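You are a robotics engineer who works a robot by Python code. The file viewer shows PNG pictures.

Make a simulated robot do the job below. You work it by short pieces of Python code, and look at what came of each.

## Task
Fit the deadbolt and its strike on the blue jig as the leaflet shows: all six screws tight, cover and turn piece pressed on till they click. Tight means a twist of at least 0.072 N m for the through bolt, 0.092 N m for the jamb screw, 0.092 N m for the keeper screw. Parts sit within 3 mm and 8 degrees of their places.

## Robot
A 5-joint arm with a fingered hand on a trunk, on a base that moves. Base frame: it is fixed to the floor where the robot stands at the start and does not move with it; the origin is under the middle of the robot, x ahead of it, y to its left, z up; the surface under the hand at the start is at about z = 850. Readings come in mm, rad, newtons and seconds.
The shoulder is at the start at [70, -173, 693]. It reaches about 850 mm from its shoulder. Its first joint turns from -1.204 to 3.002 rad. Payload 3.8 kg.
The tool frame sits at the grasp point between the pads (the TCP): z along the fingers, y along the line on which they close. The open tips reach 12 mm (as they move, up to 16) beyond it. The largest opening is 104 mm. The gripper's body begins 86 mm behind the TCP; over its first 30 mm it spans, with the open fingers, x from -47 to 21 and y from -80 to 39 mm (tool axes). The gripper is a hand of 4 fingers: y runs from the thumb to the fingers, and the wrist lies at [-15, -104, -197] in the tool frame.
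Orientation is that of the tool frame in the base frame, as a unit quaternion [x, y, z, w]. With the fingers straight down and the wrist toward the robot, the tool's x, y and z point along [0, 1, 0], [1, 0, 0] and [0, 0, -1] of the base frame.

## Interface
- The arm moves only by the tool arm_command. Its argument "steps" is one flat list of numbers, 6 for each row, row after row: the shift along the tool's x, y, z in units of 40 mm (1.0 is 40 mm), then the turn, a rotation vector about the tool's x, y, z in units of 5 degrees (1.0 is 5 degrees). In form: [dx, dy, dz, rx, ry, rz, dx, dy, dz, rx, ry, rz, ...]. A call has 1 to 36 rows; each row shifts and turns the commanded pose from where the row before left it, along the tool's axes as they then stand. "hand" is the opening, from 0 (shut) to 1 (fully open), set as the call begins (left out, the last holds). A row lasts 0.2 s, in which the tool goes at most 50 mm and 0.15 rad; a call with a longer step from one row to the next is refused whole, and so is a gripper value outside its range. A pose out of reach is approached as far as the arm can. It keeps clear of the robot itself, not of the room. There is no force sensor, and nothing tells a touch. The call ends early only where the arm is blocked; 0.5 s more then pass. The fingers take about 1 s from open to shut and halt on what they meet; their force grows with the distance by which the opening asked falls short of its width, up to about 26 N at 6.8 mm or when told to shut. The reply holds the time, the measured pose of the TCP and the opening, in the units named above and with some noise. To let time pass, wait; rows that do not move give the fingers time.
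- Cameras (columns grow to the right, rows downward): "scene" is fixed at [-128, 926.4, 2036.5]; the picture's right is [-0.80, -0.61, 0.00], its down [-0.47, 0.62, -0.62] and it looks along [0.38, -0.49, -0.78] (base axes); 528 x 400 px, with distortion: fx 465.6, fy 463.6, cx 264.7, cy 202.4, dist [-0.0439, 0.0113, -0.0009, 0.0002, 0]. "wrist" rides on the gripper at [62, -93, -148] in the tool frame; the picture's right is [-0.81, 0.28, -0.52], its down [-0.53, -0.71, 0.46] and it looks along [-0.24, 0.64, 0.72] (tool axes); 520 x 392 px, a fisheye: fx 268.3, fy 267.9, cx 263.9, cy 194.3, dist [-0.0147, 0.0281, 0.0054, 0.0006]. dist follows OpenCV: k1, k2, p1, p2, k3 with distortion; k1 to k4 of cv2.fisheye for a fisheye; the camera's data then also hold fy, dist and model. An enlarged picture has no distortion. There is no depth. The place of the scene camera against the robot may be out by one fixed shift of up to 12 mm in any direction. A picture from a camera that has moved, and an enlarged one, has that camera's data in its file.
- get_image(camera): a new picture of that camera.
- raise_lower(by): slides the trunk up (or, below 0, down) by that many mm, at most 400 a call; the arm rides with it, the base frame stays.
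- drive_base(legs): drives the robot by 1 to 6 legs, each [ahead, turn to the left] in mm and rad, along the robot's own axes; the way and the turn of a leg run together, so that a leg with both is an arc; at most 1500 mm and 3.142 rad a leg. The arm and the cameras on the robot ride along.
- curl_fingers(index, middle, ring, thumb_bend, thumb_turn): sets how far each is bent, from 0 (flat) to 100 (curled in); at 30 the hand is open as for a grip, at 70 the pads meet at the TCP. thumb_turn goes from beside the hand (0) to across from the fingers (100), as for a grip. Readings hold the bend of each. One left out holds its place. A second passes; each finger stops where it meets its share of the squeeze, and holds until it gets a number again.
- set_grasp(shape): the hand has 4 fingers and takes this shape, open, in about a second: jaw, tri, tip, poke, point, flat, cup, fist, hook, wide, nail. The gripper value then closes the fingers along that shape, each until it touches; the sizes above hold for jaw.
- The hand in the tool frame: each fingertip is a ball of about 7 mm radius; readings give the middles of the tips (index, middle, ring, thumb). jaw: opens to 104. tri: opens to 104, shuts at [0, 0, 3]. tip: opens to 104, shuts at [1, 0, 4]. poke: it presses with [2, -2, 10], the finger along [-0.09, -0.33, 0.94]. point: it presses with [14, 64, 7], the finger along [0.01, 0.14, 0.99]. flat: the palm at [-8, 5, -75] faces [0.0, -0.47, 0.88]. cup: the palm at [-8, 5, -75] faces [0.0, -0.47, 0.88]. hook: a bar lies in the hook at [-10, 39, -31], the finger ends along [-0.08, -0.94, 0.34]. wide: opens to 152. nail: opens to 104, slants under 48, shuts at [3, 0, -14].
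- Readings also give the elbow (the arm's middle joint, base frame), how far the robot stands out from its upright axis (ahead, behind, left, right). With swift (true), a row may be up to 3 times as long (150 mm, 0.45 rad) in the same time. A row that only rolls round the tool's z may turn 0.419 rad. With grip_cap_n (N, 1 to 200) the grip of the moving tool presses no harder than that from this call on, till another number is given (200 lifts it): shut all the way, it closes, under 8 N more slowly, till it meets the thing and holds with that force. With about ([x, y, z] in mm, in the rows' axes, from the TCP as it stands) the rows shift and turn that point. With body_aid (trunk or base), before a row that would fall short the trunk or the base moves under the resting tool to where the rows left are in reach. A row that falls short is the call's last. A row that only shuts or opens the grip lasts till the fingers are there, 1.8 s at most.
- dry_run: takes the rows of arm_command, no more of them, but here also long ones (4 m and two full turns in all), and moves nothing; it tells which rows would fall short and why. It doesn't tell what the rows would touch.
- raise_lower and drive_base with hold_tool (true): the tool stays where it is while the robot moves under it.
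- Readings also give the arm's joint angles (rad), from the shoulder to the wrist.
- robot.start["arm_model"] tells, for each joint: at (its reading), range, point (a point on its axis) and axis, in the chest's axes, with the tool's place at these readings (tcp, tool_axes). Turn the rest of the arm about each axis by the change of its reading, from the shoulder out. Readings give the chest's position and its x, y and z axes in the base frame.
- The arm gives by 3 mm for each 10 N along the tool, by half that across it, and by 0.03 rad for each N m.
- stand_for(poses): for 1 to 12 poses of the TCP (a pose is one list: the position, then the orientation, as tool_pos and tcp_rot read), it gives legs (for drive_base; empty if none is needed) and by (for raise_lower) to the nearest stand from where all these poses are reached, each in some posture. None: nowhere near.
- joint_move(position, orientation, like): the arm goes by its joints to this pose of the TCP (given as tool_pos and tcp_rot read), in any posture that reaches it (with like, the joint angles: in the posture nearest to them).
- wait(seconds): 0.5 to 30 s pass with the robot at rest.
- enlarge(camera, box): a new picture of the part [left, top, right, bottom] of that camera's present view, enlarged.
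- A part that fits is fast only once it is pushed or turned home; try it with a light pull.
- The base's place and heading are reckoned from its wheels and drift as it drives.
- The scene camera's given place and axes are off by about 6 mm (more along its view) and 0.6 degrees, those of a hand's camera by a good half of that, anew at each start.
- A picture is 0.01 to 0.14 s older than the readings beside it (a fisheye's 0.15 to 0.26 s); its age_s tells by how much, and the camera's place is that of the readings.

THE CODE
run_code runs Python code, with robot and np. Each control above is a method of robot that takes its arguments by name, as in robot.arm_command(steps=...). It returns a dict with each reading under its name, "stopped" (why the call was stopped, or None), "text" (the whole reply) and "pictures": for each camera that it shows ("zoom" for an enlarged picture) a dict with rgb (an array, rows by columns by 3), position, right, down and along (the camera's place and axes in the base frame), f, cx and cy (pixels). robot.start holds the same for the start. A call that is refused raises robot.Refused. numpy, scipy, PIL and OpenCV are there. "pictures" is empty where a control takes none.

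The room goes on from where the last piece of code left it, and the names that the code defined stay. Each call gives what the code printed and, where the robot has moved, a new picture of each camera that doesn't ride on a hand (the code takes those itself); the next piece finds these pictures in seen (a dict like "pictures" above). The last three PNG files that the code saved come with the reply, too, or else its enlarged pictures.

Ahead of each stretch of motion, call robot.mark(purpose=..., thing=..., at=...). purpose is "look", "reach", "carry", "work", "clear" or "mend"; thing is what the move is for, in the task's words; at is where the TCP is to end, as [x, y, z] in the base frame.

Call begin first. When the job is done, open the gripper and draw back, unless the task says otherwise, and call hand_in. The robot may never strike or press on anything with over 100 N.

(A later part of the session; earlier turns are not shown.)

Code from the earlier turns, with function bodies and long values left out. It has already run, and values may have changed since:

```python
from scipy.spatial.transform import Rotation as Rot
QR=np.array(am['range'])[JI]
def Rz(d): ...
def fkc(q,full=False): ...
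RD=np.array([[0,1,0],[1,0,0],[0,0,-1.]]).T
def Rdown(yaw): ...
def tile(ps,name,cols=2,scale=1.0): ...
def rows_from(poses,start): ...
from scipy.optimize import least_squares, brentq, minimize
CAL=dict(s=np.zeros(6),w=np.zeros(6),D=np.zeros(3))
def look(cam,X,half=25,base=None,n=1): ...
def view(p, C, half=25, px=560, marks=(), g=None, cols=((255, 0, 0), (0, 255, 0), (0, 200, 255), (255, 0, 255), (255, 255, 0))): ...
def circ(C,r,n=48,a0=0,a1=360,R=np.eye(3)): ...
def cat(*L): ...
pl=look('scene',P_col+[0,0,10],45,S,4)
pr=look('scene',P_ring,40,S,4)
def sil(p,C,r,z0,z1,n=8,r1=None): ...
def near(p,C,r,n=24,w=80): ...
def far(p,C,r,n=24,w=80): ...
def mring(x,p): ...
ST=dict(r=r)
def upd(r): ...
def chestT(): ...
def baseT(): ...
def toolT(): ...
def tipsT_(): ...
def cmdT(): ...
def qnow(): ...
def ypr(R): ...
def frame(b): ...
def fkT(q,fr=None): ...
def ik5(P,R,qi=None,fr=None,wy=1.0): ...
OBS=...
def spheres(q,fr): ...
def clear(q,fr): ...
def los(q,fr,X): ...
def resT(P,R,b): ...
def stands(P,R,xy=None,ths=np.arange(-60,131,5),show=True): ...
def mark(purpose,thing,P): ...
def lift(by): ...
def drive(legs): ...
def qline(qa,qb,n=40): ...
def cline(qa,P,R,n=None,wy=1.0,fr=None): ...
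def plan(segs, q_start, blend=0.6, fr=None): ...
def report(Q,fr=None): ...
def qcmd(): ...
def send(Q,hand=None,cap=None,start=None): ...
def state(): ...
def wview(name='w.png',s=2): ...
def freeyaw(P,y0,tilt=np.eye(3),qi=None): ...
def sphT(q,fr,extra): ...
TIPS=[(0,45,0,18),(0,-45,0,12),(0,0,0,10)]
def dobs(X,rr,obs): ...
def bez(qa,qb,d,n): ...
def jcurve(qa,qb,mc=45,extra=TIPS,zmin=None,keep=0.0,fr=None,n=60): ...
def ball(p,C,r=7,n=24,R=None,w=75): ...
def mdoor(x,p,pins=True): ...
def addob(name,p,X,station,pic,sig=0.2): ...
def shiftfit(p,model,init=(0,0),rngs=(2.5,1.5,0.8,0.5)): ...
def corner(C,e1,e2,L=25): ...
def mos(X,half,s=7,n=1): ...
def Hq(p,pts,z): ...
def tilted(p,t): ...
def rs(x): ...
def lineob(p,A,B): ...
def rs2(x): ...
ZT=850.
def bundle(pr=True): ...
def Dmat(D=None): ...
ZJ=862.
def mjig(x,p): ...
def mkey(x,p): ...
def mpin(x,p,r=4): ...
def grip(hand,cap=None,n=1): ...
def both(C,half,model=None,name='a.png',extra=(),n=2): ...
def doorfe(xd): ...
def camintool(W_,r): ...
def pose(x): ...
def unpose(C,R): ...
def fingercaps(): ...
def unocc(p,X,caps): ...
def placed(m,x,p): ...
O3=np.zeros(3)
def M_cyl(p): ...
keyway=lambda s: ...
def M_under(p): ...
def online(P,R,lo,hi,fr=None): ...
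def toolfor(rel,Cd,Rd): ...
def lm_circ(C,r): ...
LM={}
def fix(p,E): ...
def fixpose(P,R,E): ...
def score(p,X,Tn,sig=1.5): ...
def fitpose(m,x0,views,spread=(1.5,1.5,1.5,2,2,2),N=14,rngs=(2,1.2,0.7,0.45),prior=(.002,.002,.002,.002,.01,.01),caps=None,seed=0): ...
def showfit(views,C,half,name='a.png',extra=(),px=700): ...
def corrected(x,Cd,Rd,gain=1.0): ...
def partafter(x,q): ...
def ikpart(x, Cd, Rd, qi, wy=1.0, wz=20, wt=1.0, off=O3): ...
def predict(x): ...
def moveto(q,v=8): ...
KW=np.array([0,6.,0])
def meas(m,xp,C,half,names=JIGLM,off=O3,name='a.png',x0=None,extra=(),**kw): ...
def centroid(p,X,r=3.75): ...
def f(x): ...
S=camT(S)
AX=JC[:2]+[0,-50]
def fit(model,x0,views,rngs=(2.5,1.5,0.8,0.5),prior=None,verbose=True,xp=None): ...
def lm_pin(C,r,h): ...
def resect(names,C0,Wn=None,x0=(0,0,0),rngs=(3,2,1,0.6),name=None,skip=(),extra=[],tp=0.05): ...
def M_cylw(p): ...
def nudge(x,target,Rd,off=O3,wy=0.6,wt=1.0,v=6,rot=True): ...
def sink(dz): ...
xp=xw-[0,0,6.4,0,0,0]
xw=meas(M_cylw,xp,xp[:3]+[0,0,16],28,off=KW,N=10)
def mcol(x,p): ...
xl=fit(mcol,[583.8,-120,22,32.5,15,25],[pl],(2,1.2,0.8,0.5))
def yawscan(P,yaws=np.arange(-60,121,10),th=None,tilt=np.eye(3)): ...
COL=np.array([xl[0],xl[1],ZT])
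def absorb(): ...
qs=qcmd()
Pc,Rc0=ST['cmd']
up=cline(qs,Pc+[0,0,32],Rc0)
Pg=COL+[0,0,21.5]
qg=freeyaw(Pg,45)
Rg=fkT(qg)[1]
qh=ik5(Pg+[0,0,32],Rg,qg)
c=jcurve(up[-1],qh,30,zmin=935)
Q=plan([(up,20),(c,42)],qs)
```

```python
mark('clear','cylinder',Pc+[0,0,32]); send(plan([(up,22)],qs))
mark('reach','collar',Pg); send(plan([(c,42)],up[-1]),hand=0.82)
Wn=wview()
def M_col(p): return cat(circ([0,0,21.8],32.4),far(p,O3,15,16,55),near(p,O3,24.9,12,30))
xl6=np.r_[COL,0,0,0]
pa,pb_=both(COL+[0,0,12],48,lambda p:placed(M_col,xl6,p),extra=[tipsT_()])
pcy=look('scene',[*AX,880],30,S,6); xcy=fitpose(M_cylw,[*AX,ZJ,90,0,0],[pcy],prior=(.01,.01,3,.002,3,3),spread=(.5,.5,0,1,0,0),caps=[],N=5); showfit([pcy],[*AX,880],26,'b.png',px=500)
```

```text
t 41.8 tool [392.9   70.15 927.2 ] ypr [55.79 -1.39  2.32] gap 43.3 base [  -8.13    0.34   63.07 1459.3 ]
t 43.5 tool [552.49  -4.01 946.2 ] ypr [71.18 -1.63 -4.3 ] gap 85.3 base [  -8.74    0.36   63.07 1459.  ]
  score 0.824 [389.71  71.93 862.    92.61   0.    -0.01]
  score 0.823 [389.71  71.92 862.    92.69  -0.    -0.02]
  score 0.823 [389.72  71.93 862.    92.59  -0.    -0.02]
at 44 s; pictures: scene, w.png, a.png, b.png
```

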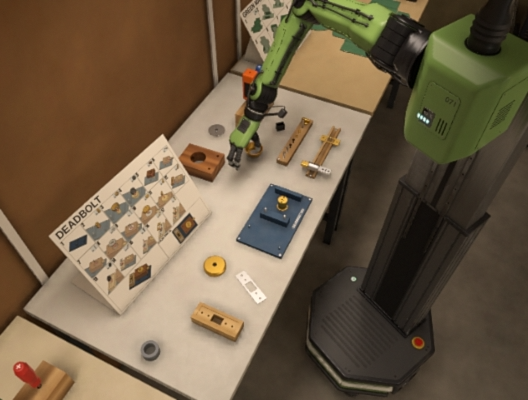

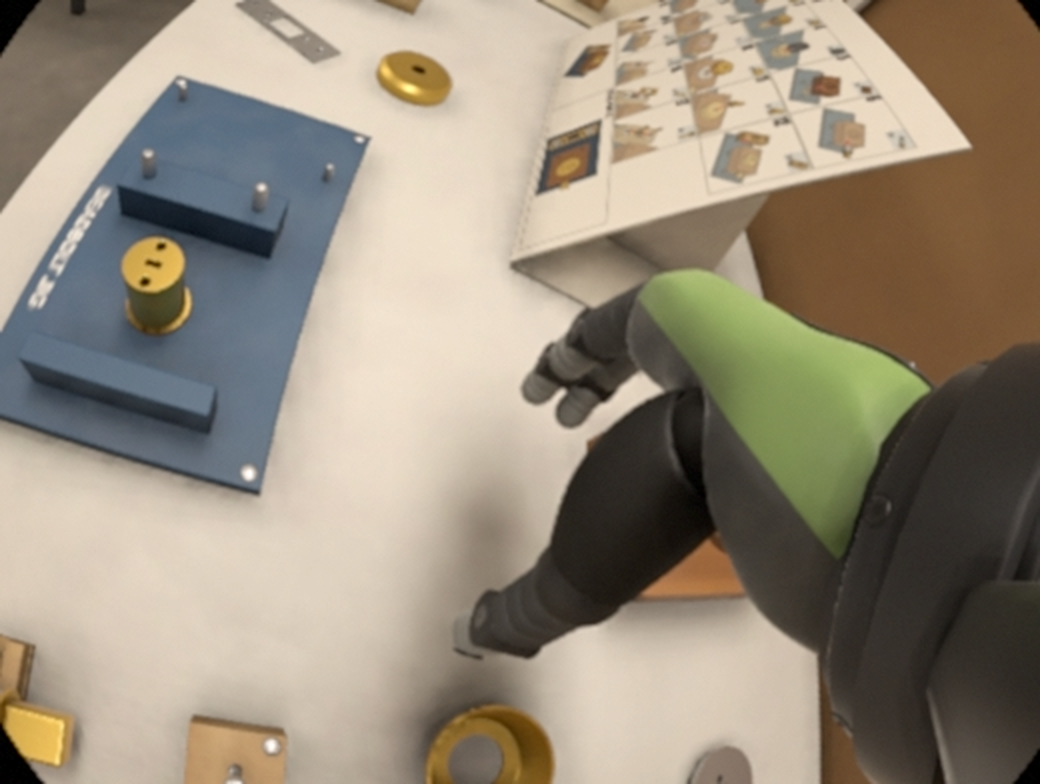

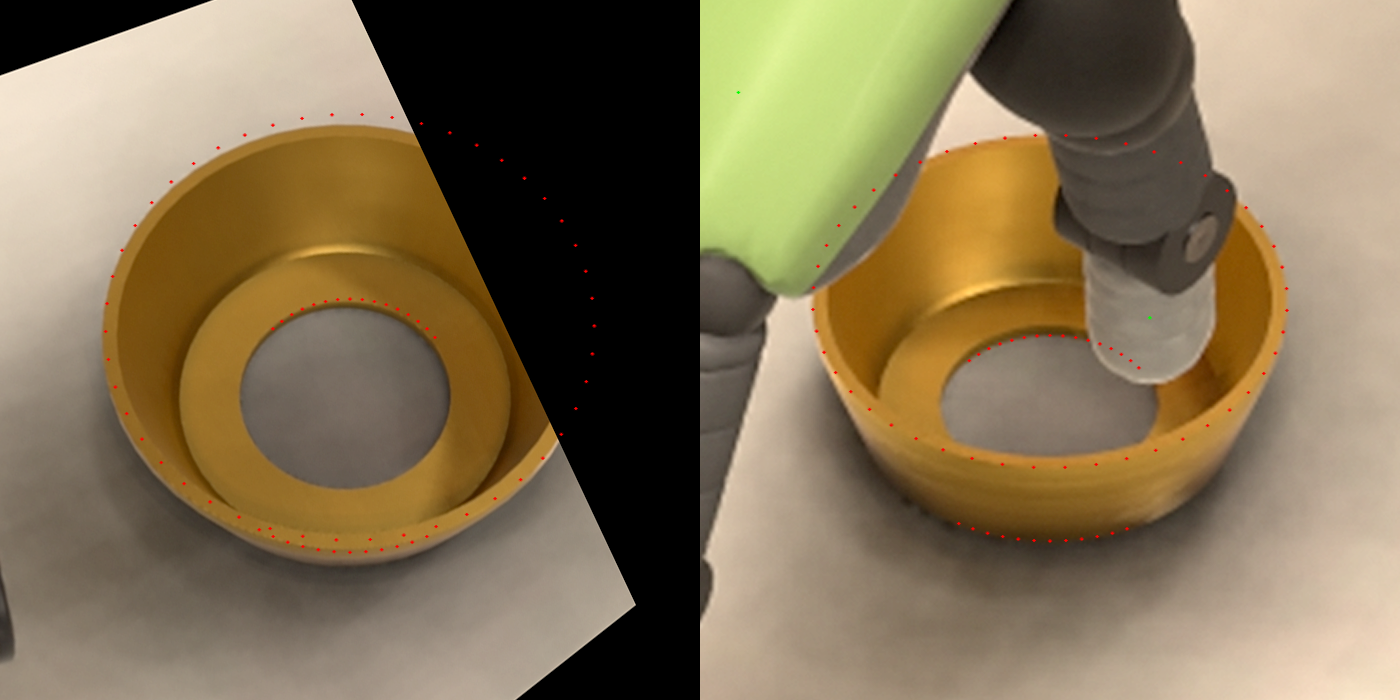

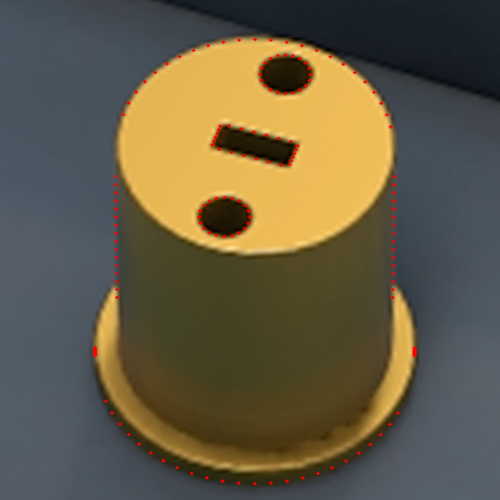

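```python
print(ST['r']['text']); print(np.array(plan([(c,42)],up[-1])).round(2)); print(cmdT()[0],ypr(cmdT()[1]))
```

```text
time_s: 43.5
tool_pos: [551.5, 100.6, 944.4]
tcp_rot: [0.066, 0.997, -0.04, -0.004]
finger_gap: 85.3
shape: tri
bend: [37.0, 37.0, 95.0, 37.0, 98.0]
fingertips: [[9.6, 49.6, 4.1], [-8.9, 49.0, 4.6], [-24.6, -7.9, -55.2], [-0.3, -51.1, 3.6]]
joint angles: [-1.028, 1.353, 0.0, 1.569, 0.0, 0.082, 1.232]
elbow: [486.4, -116.3, 1397.8]
out of reach, approached as far as the arm can: row 6 (row 6: the arm can't take that pose from this posture; short by 11.0 mm and 0.017 rad)
joints allow a turn about the tool's z of: [0.0, 0.0]
trunk travel left (down, up): [-912.0, 28.0]
robot x, y, heading: [2.5, -5.2, 1.295]
stands out: [326.0, 272.0, 309.0, 587.0]
chest position: [0.2, -4.6, 1457.2]
chest axes: [[0.2702, 0.9628, 0.0001], [-0.9628, 0.2702, 0.0], [-0.0001, -0.0001, 1.0]]
[[-0.86  0.8   2.03 -0.5   0.91]
 [-0.88  0.92  1.98 -0.4   0.97]
 [-0.93  1.07  1.9  -0.26  1.04]
 [-0.98  1.22  1.78 -0.12  1.12]
 [-1.01  1.32  1.67  0.    1.19]
 [-1.03  1.37  1.54  0.1   1.25]
 [-1.03  1.35  1.43  0.17  1.31]
 [-1.01  1.28  1.34  0.2   1.34]
 [-0.99  1.2   1.29  0.2   1.36]
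 [-0.97  1.14  1.26  0.2   1.38]
 [-0.97  1.12  1.25  0.19  1.38]]
[550.667  -4.686 948.402] [71.235 -1.521 -4.289]
at 44 s; pictures: scene
```

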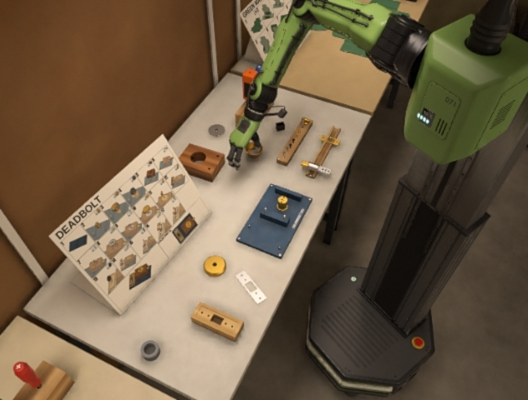

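```python
def jcurve(qa,qb,mc=45,extra=TIPS,zmin=None,keep=0.0,fr=None,n=60,q2max=1.0):
    fr=fr or chestT(); ends=np.minimum(dobs(*sphT(qa,fr,extra),OBS),dobs(*sphT(qb,fr,extra),OBS)); need=np.minimum(mc,ends)
    Pa,Ra=fkT(qa,fr);Pb,Rb_=fkT(qb,fr); N=14; t=np.linspace(0,1,N+1)[1:]; lim=np.maximum(q2max,qa[1]+(qb[1]-qa[1])*t)
    def f(d):
        Q=bez(qa,qb,d,N); F=[fkT(q,fr) for q in Q]; P=np.array([Pa]+[x[0] for x in F]); o=[np.diff(P,axis=0).ravel()*0.1,np.diff(np.vstack([qa,Q]),axis=0).ravel()*25]
        o+=[np.maximum(need-dobs(*sphT(q,fr,extra),OBS),0)*0.5 for q in Q[:-1]]
        o+=[np.maximum(QR[:,0]+0.04-Q[:-1],0).ravel()*300,np.maximum(Q[:-1]-QR[:,1]+0.04,0).ravel()*300,np.maximum(Q[:,1]-lim,0)*100]
        if zmin is not None: o+=[np.maximum(np.minimum(zmin,np.minimum(Pa[2]+t*400,Pb[2]+(1-t)*400))-P[1:,2],0)*0.7]
        if keep: o+=[np.array([x[1][:2,2]-(Ra[:2,2]*(1-tt)+Rb_[:2,2]*tt) for x,tt in zip(F,t)]).ravel()*keep]
        return np.concatenate(o)
    d=least_squares(f,np.zeros(10),max_nfev=40).x; return list(bez(qa,qb,d,n))
def send(Q,hand=None,cap=None,start=None,check=True):
    start=start or ST['cmd']; F=[fkT(q) for q in Q]; rows=rows_from(F,start); kw={}
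    if hand is not None: kw['hand']=float(hand)
    if cap is not None: kw['grip_cap_n']=cap
    n=len(F); k=int(np.ceil(n/36)); m=int(np.ceil(n/k))
    for i in range(0,n,m):
        if check:
            t=robot.dry_run(steps=rows[6*i:6*(i+m)])['text']
            if not t.startswith('every'): raise RuntimeError(t)
        r=upd(robot.arm_command(steps=rows[6*i:6*(i+m)],**kw)); kw={}
        bad=[l for l in r['text'].split('\n') if 'out of reach' in l or 'block' in l]
        if r.get('stopped') or bad: print('!!',bad); ST['cmd']=cmdT(); state(); return r
    ST['cmd']=F[-1]; state(); return r
def ikq2(P,R,qi,q2max=1.0):
    c,Rb=chestT(); Pc=Rb.T@(np.asarray(P,float)-c); Rc_=Rb.T@R
    def f(q):
        p,Q=fkc(q); e=np.degrees(Rot.from_matrix(Q@Rc_.T).as_rotvec()); return np.r_[(p-Pc)*20,e,max(q[1]-q2max,0)*200]
    return least_squares(f,qi,bounds=(QR[:,0]+0.01,QR[:,1]-0.01)).x
qs=qcmd()
qg=freeyaw(Pg,45); Rg=fkT(qg)[1]; qh=ikq2(Pg+[0,0,28],Rg,qg,1.03); print(qh,ypr(fkT(qh)[1]))
Q=plan([(jcurve(qs,qh,30,zmin=915),35)],qs); report(Q); print(np.array([fkT(q)[0] for q in Q]).round(0)); send(Q)
pa,pb_=both(COL+[0,0,12],48,lambda p:placed(M_col,xl6,p),extra=[tipsT_()])
```

```text
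[-0.886  1.046  1.119  0.391  1.313] [48.998 -5.212  4.554]
rows 8 clear (43, 'drv') end [ 583.1 -118.3  899.5] [49.   -5.21  4.55] [-0.89  1.05  1.12  0.39  1.31]
[[ 552.  -10.  946.]
 [ 557.  -20.  940.]
 [ 564.  -32.  935.]
 [ 576.  -45.  933.]
 [ 585.  -67.  927.]
 [ 587.  -92.  915.]
 [ 585. -111.  904.]
 [ 583. -118.  899.]]
t 45.5 tool [ 581.82 -120.06  899.6 ] ypr [49.15 -5.36  4.4 ] gap 85.3 base [  -8.25    0.26   63.07 1459.  ]
at 46 s; pictures: scene, a.png
```

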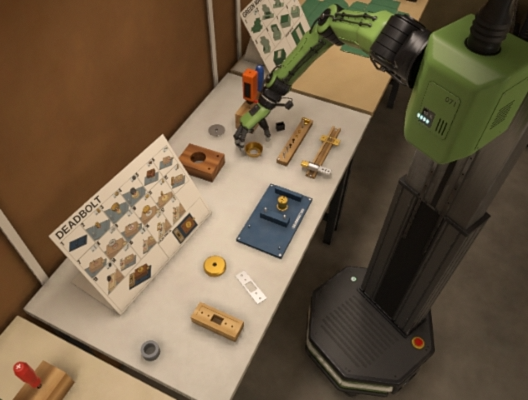

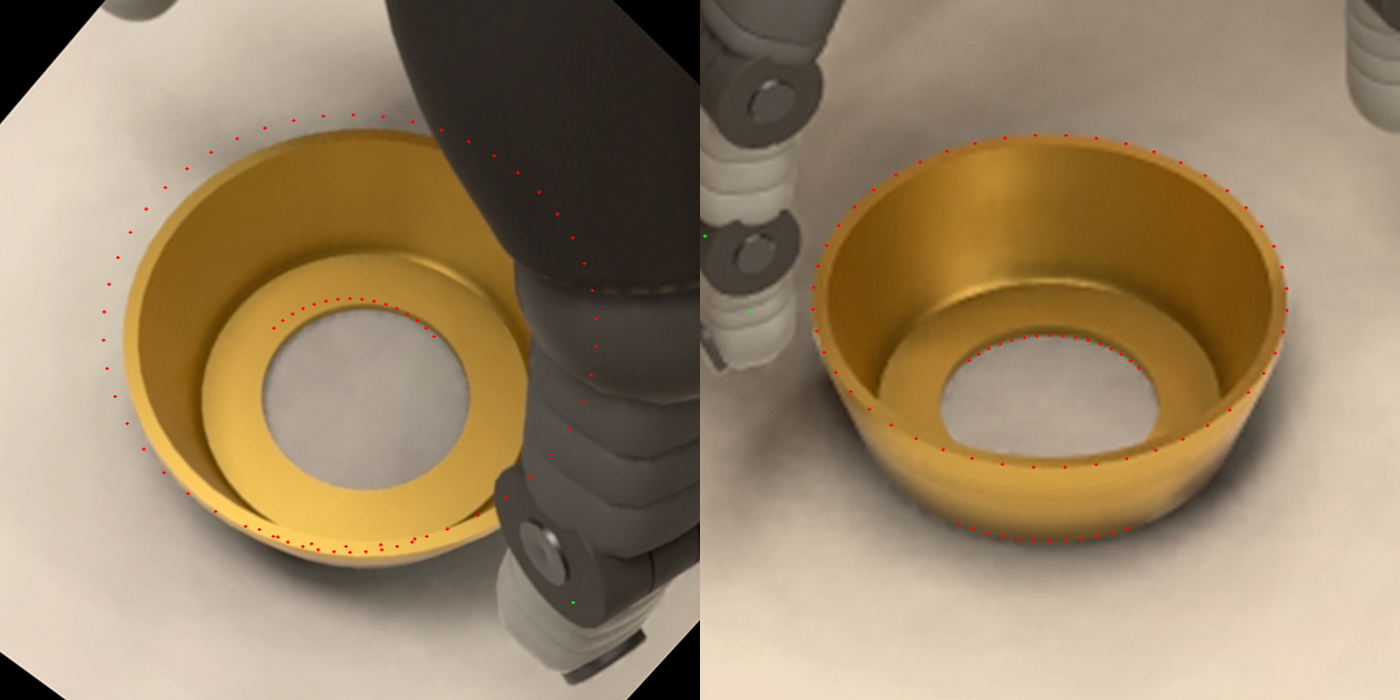

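```python
def lm_part(m,x,half,zc=0): x=np.array(x,float); return dict(C=x[:3]+[0,0,zc],half=half,m=lambda p:placed(m,x,p))
def M_col(p): return cat(circ([0,0,21.8],32.4,64),far(p,O3,15,16,60),near(p,[0,0,2.],15.1,16,40) if p['cam']=='wrist' else near(p,O3,24.9,12,30))
LM['col']=lm_part(M_col,xl6,38,12)
ST['E']=resect(['col','js0','js1'],COL+[0,0,18],x0=(0,-2.5,-1),name='b.png'); absorb()
qs=qcmd(); print(ST['cmd'][0],toolT()[0])
Pg=COL+[0,0,20.8]; qg=freeyaw(Pg,45,qi=qs); Rg=fkT(qg)[1]; print(ypr(Rg))
off=(toolT()[0]-ST['cmd'][0]); print(off)
Q=plan([(cline(qs,Pg-off*[.6,.6,0],Rg),12)],qs); report(Q); send(Q)
r=grip(0.0,cap=12)
pa,pb_=both(COL+[0,0,12],48,lambda p:placed(M_col,xl6,p),extra=[tipsT_()])
```

```text
resect [ 0.57 -2.24 -2.81 -0.03  0.01  0.05] {'col': [0.0, 0.0], 'js0': [0.0, -0.0]}
[ 582.597 -116.235  902.106] [ 581.246 -117.824  902.406]
[44.069 -0.    -0.   ]
[-1.351 -1.589  0.3  ]
rows 5 clear (52, 'drv') end [ 583.9 -117.4  870.8] [44.03  0.12  0.03] [-0.81  0.95  1.14  0.18  1.2 ]
t 46.9 tool [ 581.97 -118.27  871.31] ypr [43.95  0.    0.  ] gap 85.3 base [  -8.92    2.51   63.07 1461.91]
t 48.6 tool [ 582.03 -118.49  871.01] ypr [43.95  0.    0.  ] gap 55.1 base [  -8.72    2.48   63.07 1461.81]
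[[8.2, 32.3, 4.5], [-9.0, 30.7, 3.9], [-25.6, -6.7, -56.4], [0.0, -39.4, 3.2]] [51.0, 51.0, 95.0, 47.0, 100.0]
at 49 s; pictures: scene, b.png, a.png
```

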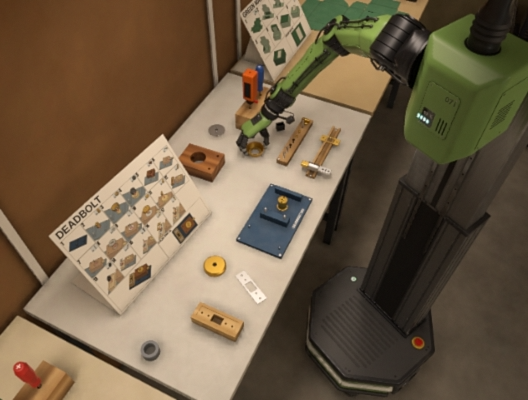

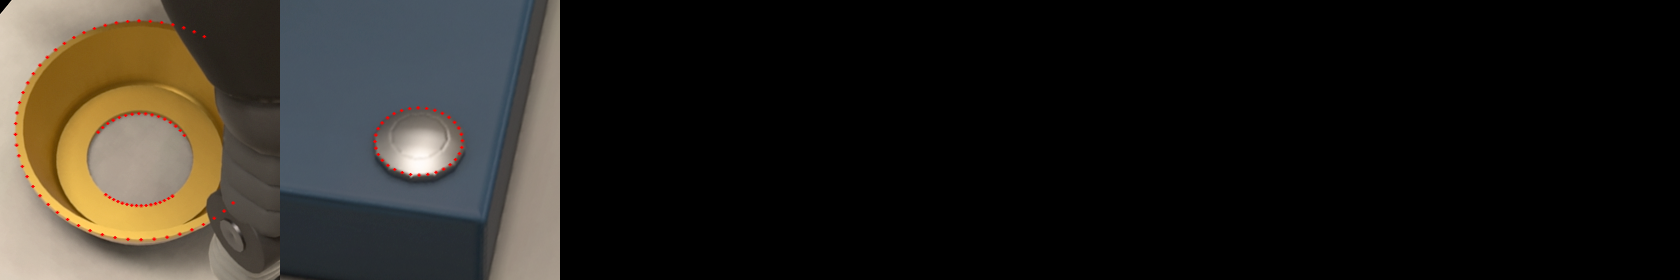

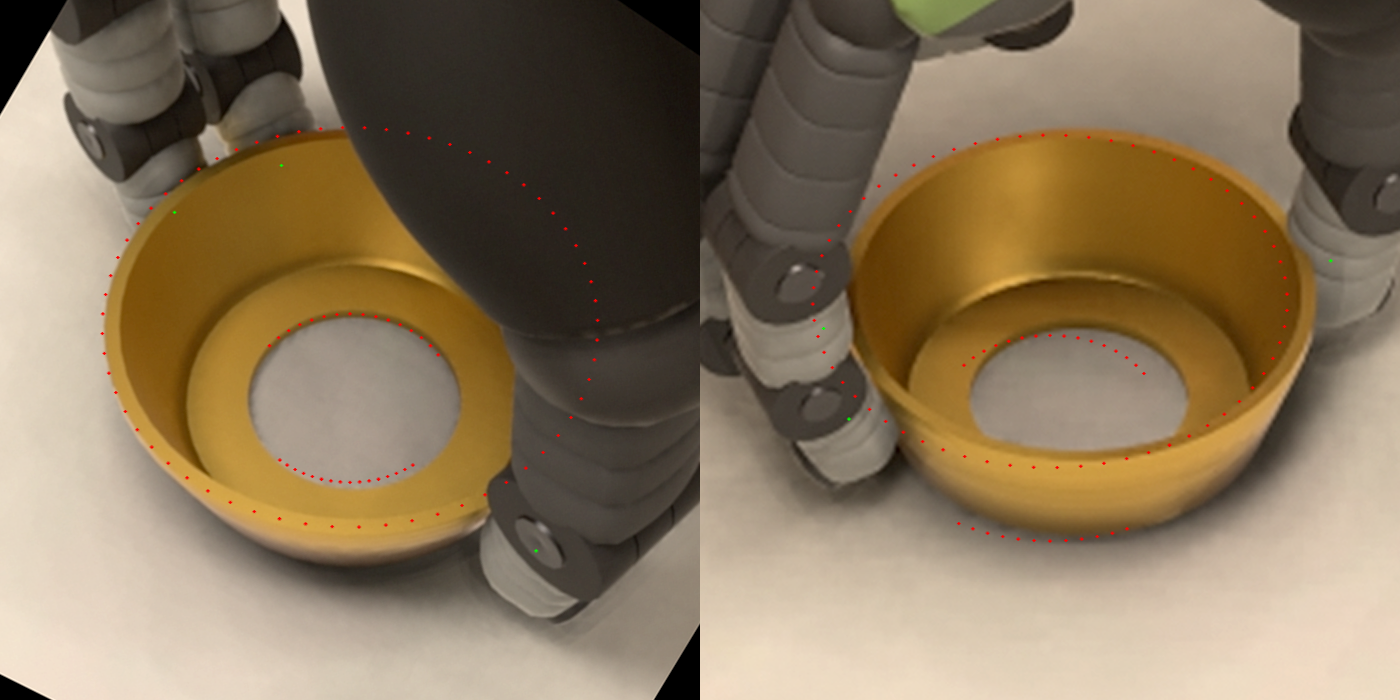

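```python
def inhand(m,x0,half,zc=0,**kw):
    x0=np.array(x0,float); C=x0[:3]+[0,0,zc]; a=look('wrist',C,half*1.3,None,3); x=fitpose(m,x0,[a],**kw); showfit([a],C,half,'b.png',px=560)
    P,R=toolT(); Cw,Rw=pose(x); rel=(R.T@(Cw-P),R.T@Rw); print('rel',rel[0].round(2),unpose(O3,RD@rel[1])[3:].round(2)); return rel
rel=inhand(M_col,xl6,40,12,N=4,prior=(.01,.01,.3,1,.05,.05),spread=(1,1,1,0,1,1))
def xrel(rel,P=None,R=None):
    if P is None: P,R=toolT()
    return unpose(P+R@rel[0],R@rel[1])
qs=qcmd(); Pc,Rc0=ST['cmd']; x0=xrel(rel,Pc,Rc0)
tgt=np.array([389.7,71.9,903.0])
qh=ikpart(x0,tgt,pose(x0)[1]@Rz(10),ik5([390,72,924],Rdown(56)),wy=0.003); print(qh,partafter(x0,qh),ypr(fkT(qh)[1]))
qv=ikq2(fkT(qh)[0]+[8,-4,14],fkT(qh)[1],qh)
up=[ikq2(Pc+[0,0,z],Rc0,qs) for z in (3,6,9,12)]
c=jcurve(up[-1],qv,35,extra=[(0,0,5,36)],zmin=940,keep=60)
Q=plan([(up,14),(c,36),(qline(qv,qh,8),14)],qs); report(Q); print(np.array([np.r_[partafter(x0,q),q[1]] for q in Q]).round(1))
```

```text
score 0.570 [ 581.43 -119.15  851.37   -0.      0.55   -0.14]
  score 0.569 [ 581.45 -119.17  851.34   -0.      0.38   -0.06]
  score 0.565 [ 581.69 -119.12  850.97   -0.      0.4    -0.33]
rel [-0.05 -0.89 19.64] [-43.95   0.29  -0.48]
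[-0.823  0.698  2.033 -0.6    0.805] [389.7    71.9   903.     10.992   0.59   -0.236] [54.938  0.198  0.025]
rows 16 clear (68, 'drv') end [390.1  72.7 922.6] [54.94  0.2   0.03] [-0.82  0.7   2.03 -0.6   0.8 ]
[[ 582.2 -117.9  860.4    0.5    0.2    1.1    1. ]
 [ 580.  -100.8  864.7    0.7    0.5    1.3    1. ]
 [ 575.   -71.5  869.     0.7    0.9    0.9    1. ]
 [ 566.2  -38.6  876.5    0.7    1.2    0.5    1. ]
 [ 554.3   -7.   886.5    0.9    1.6    0.1    1. ]
 [ 539.1   22.2  898.9    1.1    1.9   -0.2    1. ]
 [ 520.8   48.4  913.4    1.5    2.2   -0.5    1. ]
 [ 499.2   70.8  929.5    2.     2.3   -0.7    1. ]
 [ 474.2   88.4  946.6    2.9    2.3   -0.8    1. ]
 [ 445.3   99.7  962.4    4.3    2.1   -0.6    1. ]
 [ 413.1  100.2  969.4    6.8    1.4   -0.     1. ]
 [ 388.9   87.8  956.9    9.8    0.4    0.8    0.9]
 [ 382.5   71.   932.1   11.7   -0.2    1.1    0.8]
 [ 390.4   65.7  917.1   11.6   -0.     0.6    0.8]
 [ 394.    69.5  910.    11.1    0.4    0.     0.7]
 [ 389.7   71.9  903.    11.     0.6   -0.2    0.7]]
at 49 s; pictures: scene, b.png
```

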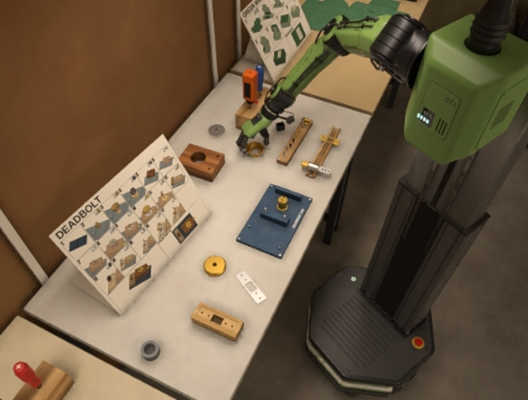

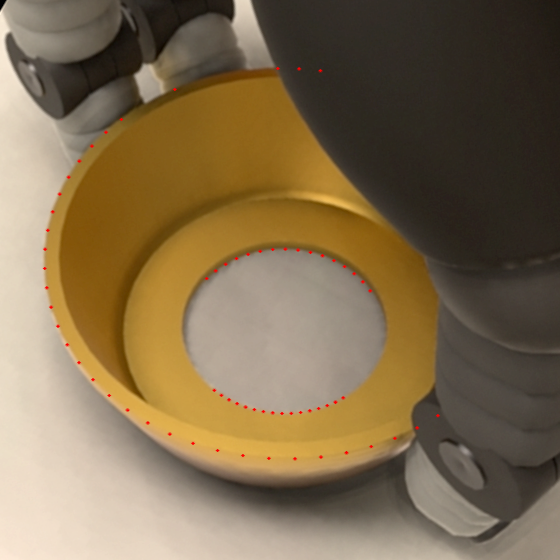

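```python
LOW={'door':([643,-31,ZT],[790,78,893]),'rack':([448,-345,ZT],[492,-105,906]),'latch':([325,-135,ZT],[445,-108,888]),'jig':([315,-4,ZT],[466,247,888]),'jigtop':([352,55,ZT],[428,135,903]),'box':([535,-285,ZT],[575,-250,877]),'jamb':([320,475,ZT],[456,530,883]),'cover':([445,315,ZT],[515,385,866])}
def jcurve(qa,qb,mc=45,extra=TIPS,bump=0,keep=0.0,fr=None,n=60,q2max=1.0,lowc=14,wline=0.06):
    fr=fr or chestT()
    def dd(q): X,rr=sphT(q,fr,extra); return np.r_[dobs(X,rr,OBS),dobs(X[-len(extra):],rr[-len(extra):],LOW)]
    ends=np.minimum(dd(qa),dd(qb)); need=np.minimum(np.r_[np.full(len(ends)-len(extra),mc),np.full(len(extra),lowc)],ends)
    Pa,Ra=fkT(qa,fr);Pb,Rb_=fkT(qb,fr); N=14; t=np.linspace(0,1,N+1)[1:]; lim=np.maximum(q2max,qa[1]+(qb[1]-qa[1])*t)
    line=Pa+(Pb-Pa)*t[:,None]+np.outer(4*t*(1-t),[0,0,bump])
    def f(d):
        Q=bez(qa,qb,d,N); F=[fkT(q,fr) for q in Q]; P=np.array([Pa]+[x[0] for x in F]); o=[np.diff(P,axis=0).ravel()*0.1,np.diff(np.vstack([qa,Q]),axis=0).ravel()*25,((P[1:]-line)*[1,1,2.5]).ravel()*wline]
        o+=[np.maximum(need-dd(q),0)*0.7 for q in Q[:-1]]
        o+=[np.maximum(QR[:,0]+0.04-Q[:-1],0).ravel()*300,np.maximum(Q[:-1]-QR[:,1]+0.04,0).ravel()*300,np.maximum(Q[:,1]-lim,0)*100]
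        if keep: o+=[np.array([x[1][:2,2]-(Ra[:2,2]*(1-tt)+Rb_[:2,2]*tt) for x,tt in zip(F,t)]).ravel()*keep]
        return np.concatenate(o)
    d=least_squares(f,np.zeros(10),max_nfev=40).x; return list(bez(qa,qb,d,n))
def path(Q,x0=None): print(np.array([np.r_[fkT(q)[0] if x0 is None else partafter(x0,q)[:3],ypr(fkT(q)[1]),q[1]] for q in Q]).round(1))
qv=ikq2(fkT(qh)[0]+[5,-2,11],fkT(qh)[1],qh)
c=jcurve(up[-1],qv,35,extra=[(0,0,5,18),(25,0,5,16),(-25,0,5,16),(0,35,3,12),(0,-35,3,12)],bump=22,keep=15)
Q=plan([(up,14),(c,36),(qline(qv,qh,8),14)],qs); report(Q); path(Q,x0)
```

```text
rows 12 clear (69, 'drv') end [390.1  72.7 922.6] [54.94  0.2   0.03] [-0.82  0.7   2.03 -0.6   0.8 ]
[[ 582.2 -117.9  859.9   44.4   -1.1   -0.4    1. ]
 [ 576.2 -104.   862.8   44.9   -1.6   -0.1    1. ]
 [ 564.8  -78.9  864.2   45.6   -1.6   -0.1    1. ]
 [ 549.7  -49.9  869.    46.7   -1.4   -0.2    1. ]
 [ 532.   -22.4  877.    48.    -1.    -0.5    1. ]
 [ 511.6    2.2  887.1   49.6   -0.7   -1.     1. ]
 [ 488.    23.2  898.3   51.3   -0.3   -1.5    1. ]
 [ 461.2   40.4  908.9   53.     0.1   -1.9    1. ]
 [ 432.2   54.   915.7   54.4    0.2   -1.7    0.9]
 [ 407.4   64.3  916.2   55.     0.    -0.9    0.8]
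 [ 393.2   70.4  910.5   55.    -0.    -0.1    0.7]
 [ 389.7   71.9  903.    54.9    0.2    0.     0.7]]
at 49 s; pictures: none, as the robot has not moved
```

```python
mark('carry','collar',[390,72,886]); send(Q)
CAL['D'][:2]+=[-0.8,-2.0]; CAL['D'][3]-=1.0; ST['cmd']=(ST['cmd'][0]+[-0.8,-2,-1],ST['cmd'][1]); ST['E']=(O3,np.zeros(6))
def M_col(p): return cat(circ([0,0,21.8],32.4,64),far(p,O3,15,20,60),near(p,[0,0,2.],15.1,20,40) if p['cam']=='wrist' else near(p,O3,24.9,12,30))
xp=xrel(rel); xw=meas(M_col,xp,xp[:3]+[0,0,10],42,N=12,prior=(.002,.002,.002,1,.01,.01),spread=(1.5,1.5,1.5,0,1.5,1.5),extra=[circ([389.7,71.9,897.6],14.3)[0]])
```

```text
t 51.5 tool [389.97  72.34 922.61] ypr [54.99  0.04  0.11] gap 50.7 base [  -8.82    2.49   63.07 1461.91]
resect [ 0.87  1.16 -0.52  0.11 -0.01  0.22] {'js1': [0.0, -0.0], 'js2': [-0.0, 0.4], 'js3': [0.2, 0.2], 'pin0': [-0.3, -0.2], 'pin1': [-0.0, -0.1], 'pin2': [-0.1, -0.1], 'pin3': [-0.0, -0.0]}
  score 0.629 [387.02  70.01 903.11  11.04  -2.22  -1.09]
  score 0.616 [386.78  69.8  903.49  11.04  -2.7   -1.06]
  score 0.535 [388.85  69.55 900.72  11.04  -0.25  -0.4 ]
point [387.02  70.01 903.11]
at 52 s; pictures: scene, a.png
```

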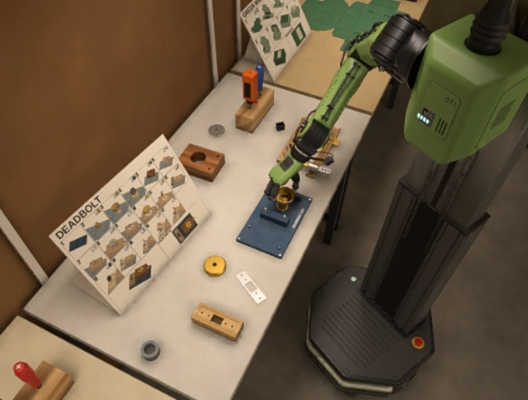

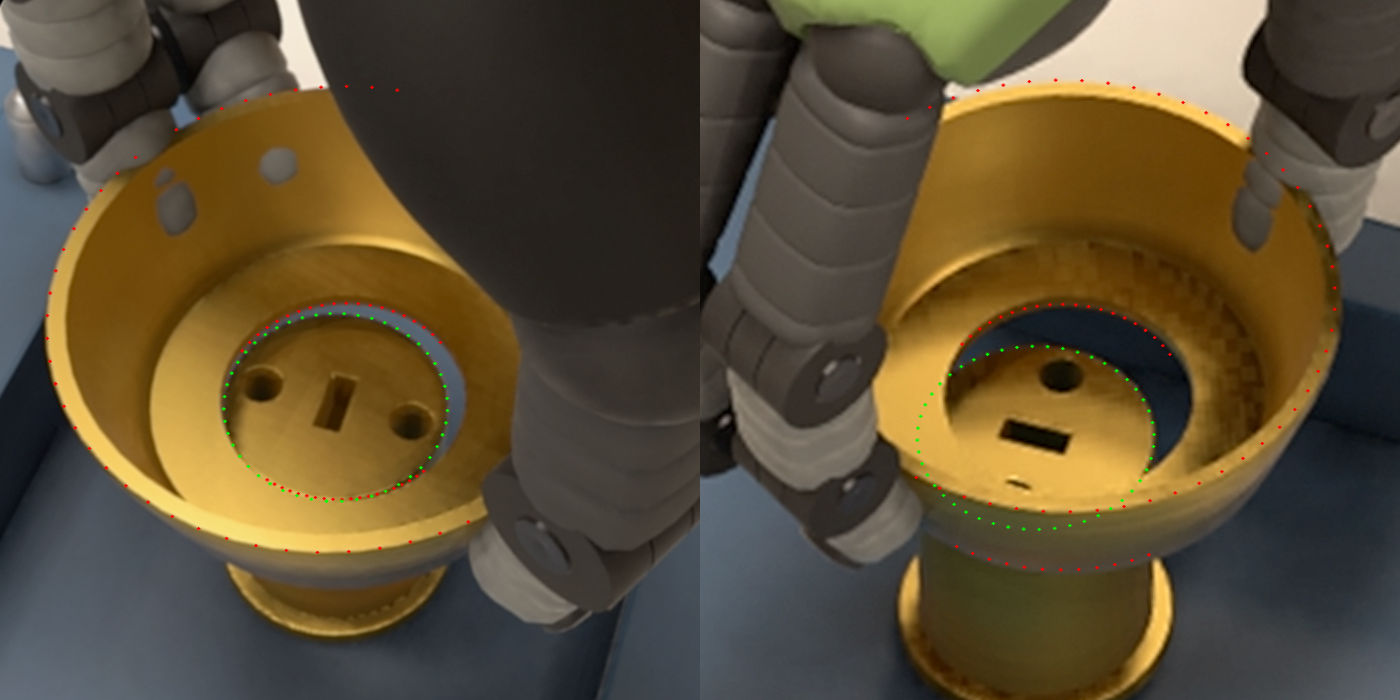

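```python
print(ST['r']['fingertips'],ST['r']['bend'])
def nudge(x,target,Rd,off=O3,wy=0.6,wt=1.0,v=6,rot=True,**kw):
    qs=ik5(*ST['cmd'],qnow()); C,R=pose(x)
    q=ikpart(x,np.asarray(target,float),Rd if rot else R,qs,wy=wy,wt=wt,off=off); xp=partafter(x,q); print('expect',xp.round(2),'cmd',fkT(q)[0].round(2),q.round(2))
    send(plan([(qline(qs,q,12),v)],qs),**kw); return xp
xp=nudge(xw,[389.7,71.9,900.0],Rz(xw[3]),wy=0.1,cap=6); print(ST['r']['fingertips'])
KWc=dict(N=12,prior=(.002,.002,.002,1,.01,.01),spread=(1,1,1,0,1.5,1.5),extra=[circ([389.7,71.9,897.6],14.3)[0]])
xw=meas(M_col,xp,xp[:3]+[0,0,10],38,**KWc)
```

```text
[[9.4, 30.4, 3.9], [-8.8, 30.0, 4.0], [-24.9, -4.6, -65.1], [-0.4, -37.1, 3.4]] [51.0, 53.0, 100.0, 49.0, 100.0]
expect [389.7   71.9  900.    10.49   0.01  -0.01] cmd [392.33  71.79 918.5 ] [-0.83  0.71  2.   -0.53  0.85]
t 52.6 tool [393.21  72.7  918.31] ypr [54.38 -0.89  2.26] gap 51.0 base [  -9.72    0.51   63.07 1460.81]
[[9.4, 30.4, 3.9], [-8.8, 30.0, 4.0], [-24.7, -3.7, -65.1], [-0.4, -37.1, 3.4]]
resect [-1.58 -0.33  0.89  0.19  0.01  0.16] {'js1': [-0.0, 0.1], 'js2': [-0.1, 0.4], 'js3': [0.1, 0.2], 'pin0': [-0.3, -0.3], 'pin1': [-0.0, -0.1], 'pin2': [0.5, 0.1], 'pin3': [-0.0, -0.1]}
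  score 0.625 [389.9   71.36 899.21  10.49   0.54   1.27]
  score 0.625 [389.88  71.34 899.23  10.49   0.53   1.28]
  score 0.625 [389.87  71.35 899.24  10.49   0.51   1.31]
point [389.9   71.36 899.21]
at 53 s; pictures: scene, a.png
```

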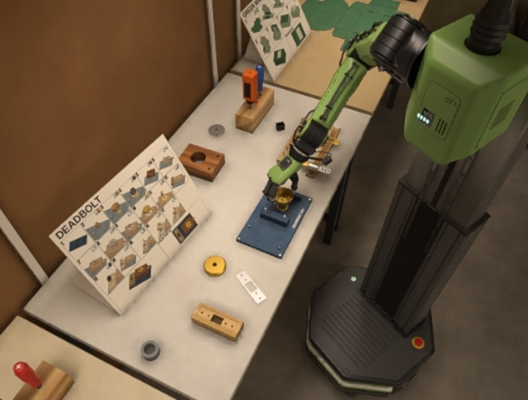

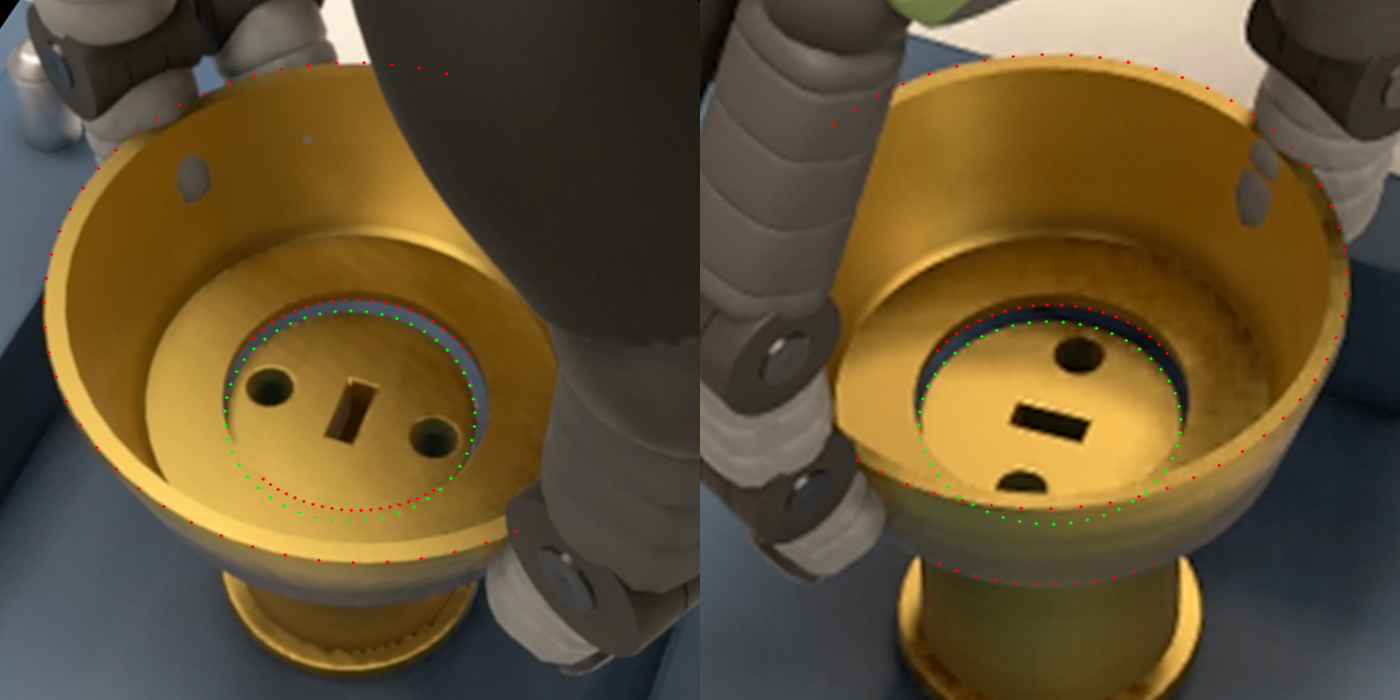

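```python
sink(9); xp=xw-[0,0,9,0,0,0]; KWc['N']=5; xw=meas(M_col,xp,xp[:3]+[0,0,10],38,**KWc)
```

```text
t 53.3 tool [392.81  71.25 909.51] ypr [54.27 -0.68  2.17] gap 51.2 base [ -10.19    2.75   63.07 1455.91]
resect [ 0.45  1.18 -0.94  0.14  0.02  0.13] {'js1': [0.0, 0.1], 'js2': [-0.1, 0.2], 'js3': [0.1, 0.1], 'pin0': [-0.4, -0.4], 'pin1': [-0.1, -0.3], 'pin2': [0.4, 0.1], 'pin3': [-0.1, -0.2]}
  score 0.555 [389.92  71.86 890.16  10.49   2.29   1.46]
  score 0.555 [390.11  71.89 890.03  10.49   2.42   1.14]
  score 0.554 [390.03  71.92 890.12  10.49   2.33   1.26]
point [389.92  71.86 890.16]
at 53 s; pictures: scene, a.png
```

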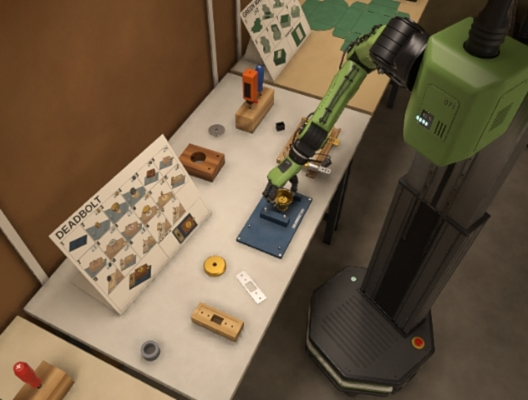

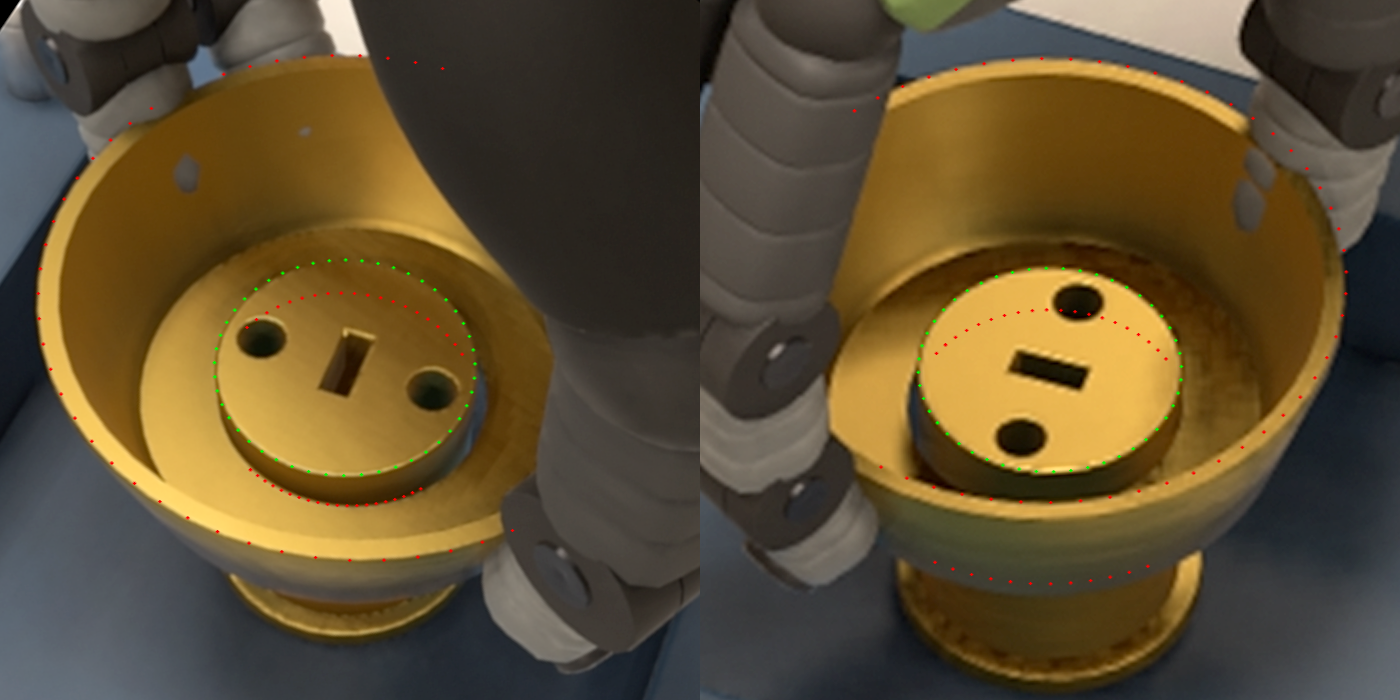

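```python
sink(24.3)
mark('clear','collar',ST['cmd'][0]+[0,0,35])
r=upd(robot.curl_fingers(index=46,middle=46,thumb_bend=42)); print(r['fingertips'])
xp=np.r_[389.8,71.9,865,0,0,0]; KWc['N']=5; xw=meas(lambda p:circ([0,0,21.8],32.4,64),xp,xp[:3]+[0,0,14],46,**KWc)
xr=fit(mring,[505,651,25,23,15],[pr],(3,2,1,0.5)); RING=np.array([xr[0],xr[1],ZT])
b=baseT()
for s_ in (150,200,250,300,350):
    xy=b[:2]+s_*Rz(b[2])[:2,0]; print('ahead',s_)
    for y in range(-10,100,10):
        for bb,q in stands(RING+[0,0,25],Rdown(y),xy=xy,ths=[b[2]],show=False): print('   ',y,round(bb[3]),q.round(2),clear(q,frame(bb)),los(q,frame(bb),RING+[0,0,20]))
```

```text
t 54.2 tool [392.09  72.21 885.21] ypr [54.38 -0.73  2.06] gap 51.2 base [ -11.21    1.22   63.07 1429.71]
[[9.7, 35.8, 3.5], [-8.7, 37.8, 4.1], [-24.7, -3.7, -65.1], [-0.2, -40.9, 3.7]]
resect [-0.6  -0.22  0.72  0.09  0.03  0.07] {'js1': [0.0, -0.0], 'js2': [-0.1, 0.4], 'js3': [0.1, 0.1], 'pin0': [-0.4, -0.3], 'pin1': [-0.0, -0.2], 'pin3': [-0.0, -0.0]}
  score 0.864 [390.26  72.09 865.25  -0.    -0.34  -0.36]
  score 0.864 [390.23  72.07 865.25  -0.    -0.35  -0.32]
  score 0.863 [390.29  72.1  865.25  -0.    -0.36  -0.39]
point [390.26  72.09 865.25]
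fit [502.63 649.46  24.83  22.93  15.01] med 0.018
ahead 150
ahead 200
ahead 250
ahead 300
ahead 350
at 55 s; pictures: scene, a.png
```

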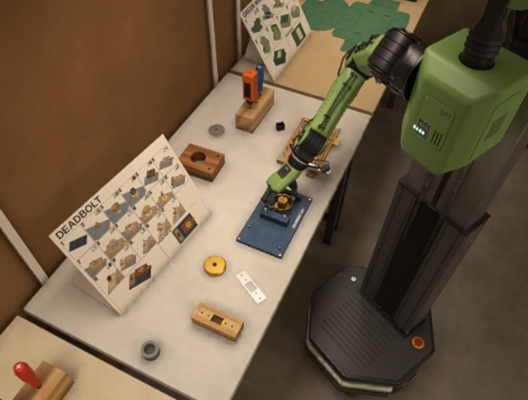

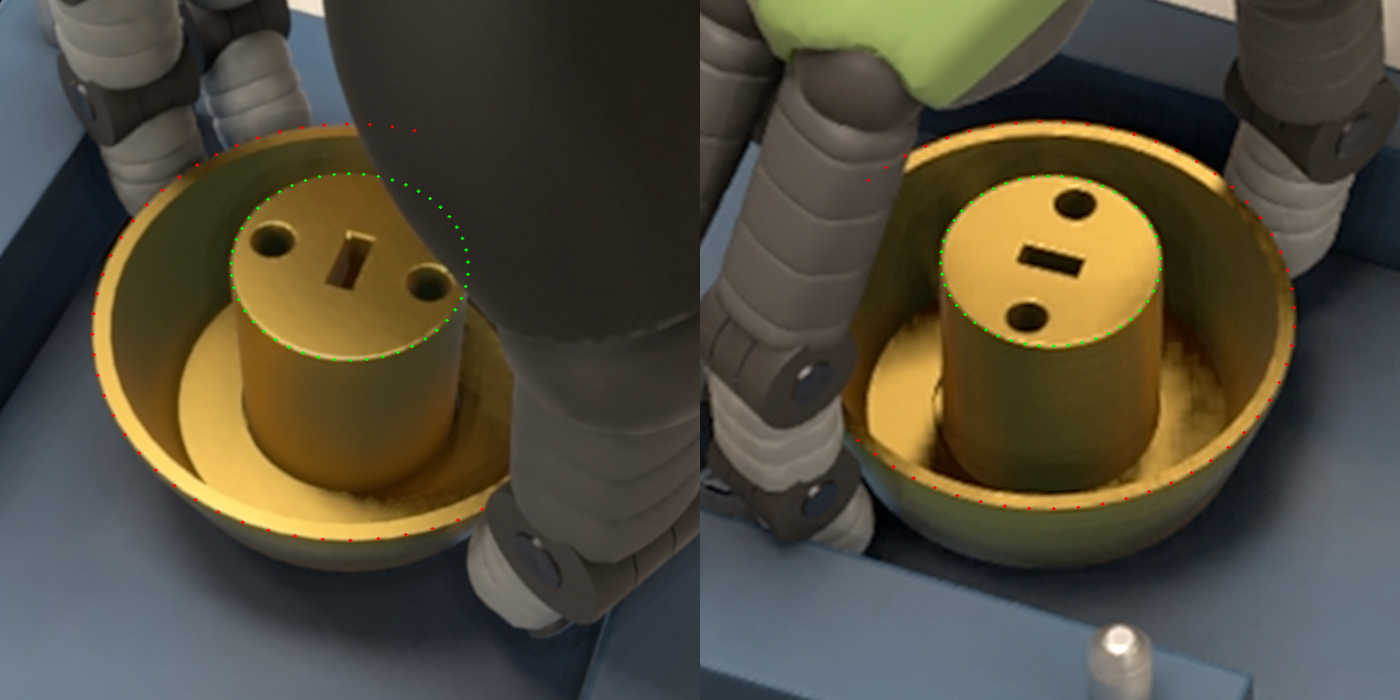

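```python
qs=qcmd(); Pc,Rc0=ST['cmd']; yv=Rc0[:,1]
a=cline(qs,Pc-1.5*yv+[0,0,2],Rc0,3); up=cline(a[-1],Pc-1.5*yv+[0,0,42],Rc0)
send(plan([(a,5),(up,20)],qs))
OBS['table3']=([262,716,0],[900,1900,850]);OBS['stand3']=([560,750,850],[760,1000,1060])
Pg=RING+[0,0,26.0]; mark('reach','ring',Pg)
drive([[190,0]])
qs=qcmd(); qg=freeyaw(Pg,65); Rg=fkT(qg)[1]; qh=ik5(Pg+[0,0,30],Rg,qg); print(qg,ypr(Rg))
Q=plan([(jcurve(qs,qh,40,bump=15),45)],qs); report(Q); path(Q); send(Q,hand=0.66)
def M_ring(p): return cat(circ([0,0,24.9],22.95),circ([0,0,24.9],15),sil(p,O3,22.95,3,22),near(p,O3,22.95,20,60))
xr6=np.r_[RING,0,0,0]
pa,pb_=both(RING+[0,0,15],45,lambda p:placed(M_ring,xr6,p),extra=[tipsT_()]); Wn=wview()
```

```text
t 57.0 tool [392.58  68.54 925.81] ypr [54.85 -2.84  0.35] gap 70.5 base [  -9.41    2.08   63.07 1431.31]
base [  75.63   169.716   63.027 1429.506]
[ 0.426  0.013  1.035 -0.817  0.019] [61.862 -0.006  0.003]
rows 13 clear (34, 'leaflet2') end [502.6 649.5 906. ] [61.85  0.02 -0.01] [ 0.41  0.01  1.17 -0.93  0.02]
[[480.1 248.3 926.6  54.4  -2.2   1.7   0.9]
 [482.3 271.1 928.2  53.7  -1.    4.6   0.8]
 [485.5 304.2 930.4  52.7   0.8   8.1   0.7]
 [489.1 344.9 932.   51.6   2.8  11.3   0.6]
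 [491.6 387.2 932.1  50.8   4.3  13.2   0.4]
 [492.4 429.7 930.4  50.6   5.   13.9   0.3]
 [491.5 472.2 927.3  51.3   4.9  13.7   0.2]
 [489.5 514.6 923.4  52.7   4.2  12.6   0.1]
 [487.5 557.1 918.8  54.9   3.1  10.7   0.1]
 [487.8 598.  913.7  57.7   1.8   7.6   0. ]
 [492.1 628.7 909.6  60.1   0.8   4.1   0. ]
 [498.8 645.  907.1  61.5   0.2   1.2   0. ]
 [502.6 649.5 906.   61.8   0.   -0.    0. ]]
t 61.7 tool [503.34 651.03 906.11] ypr [61.84 -0.04 -0.11] gap 69.6 base [  77.84  172.13   63.03 1430.41]
at 62 s; pictures: scene, a.png, w.png
```

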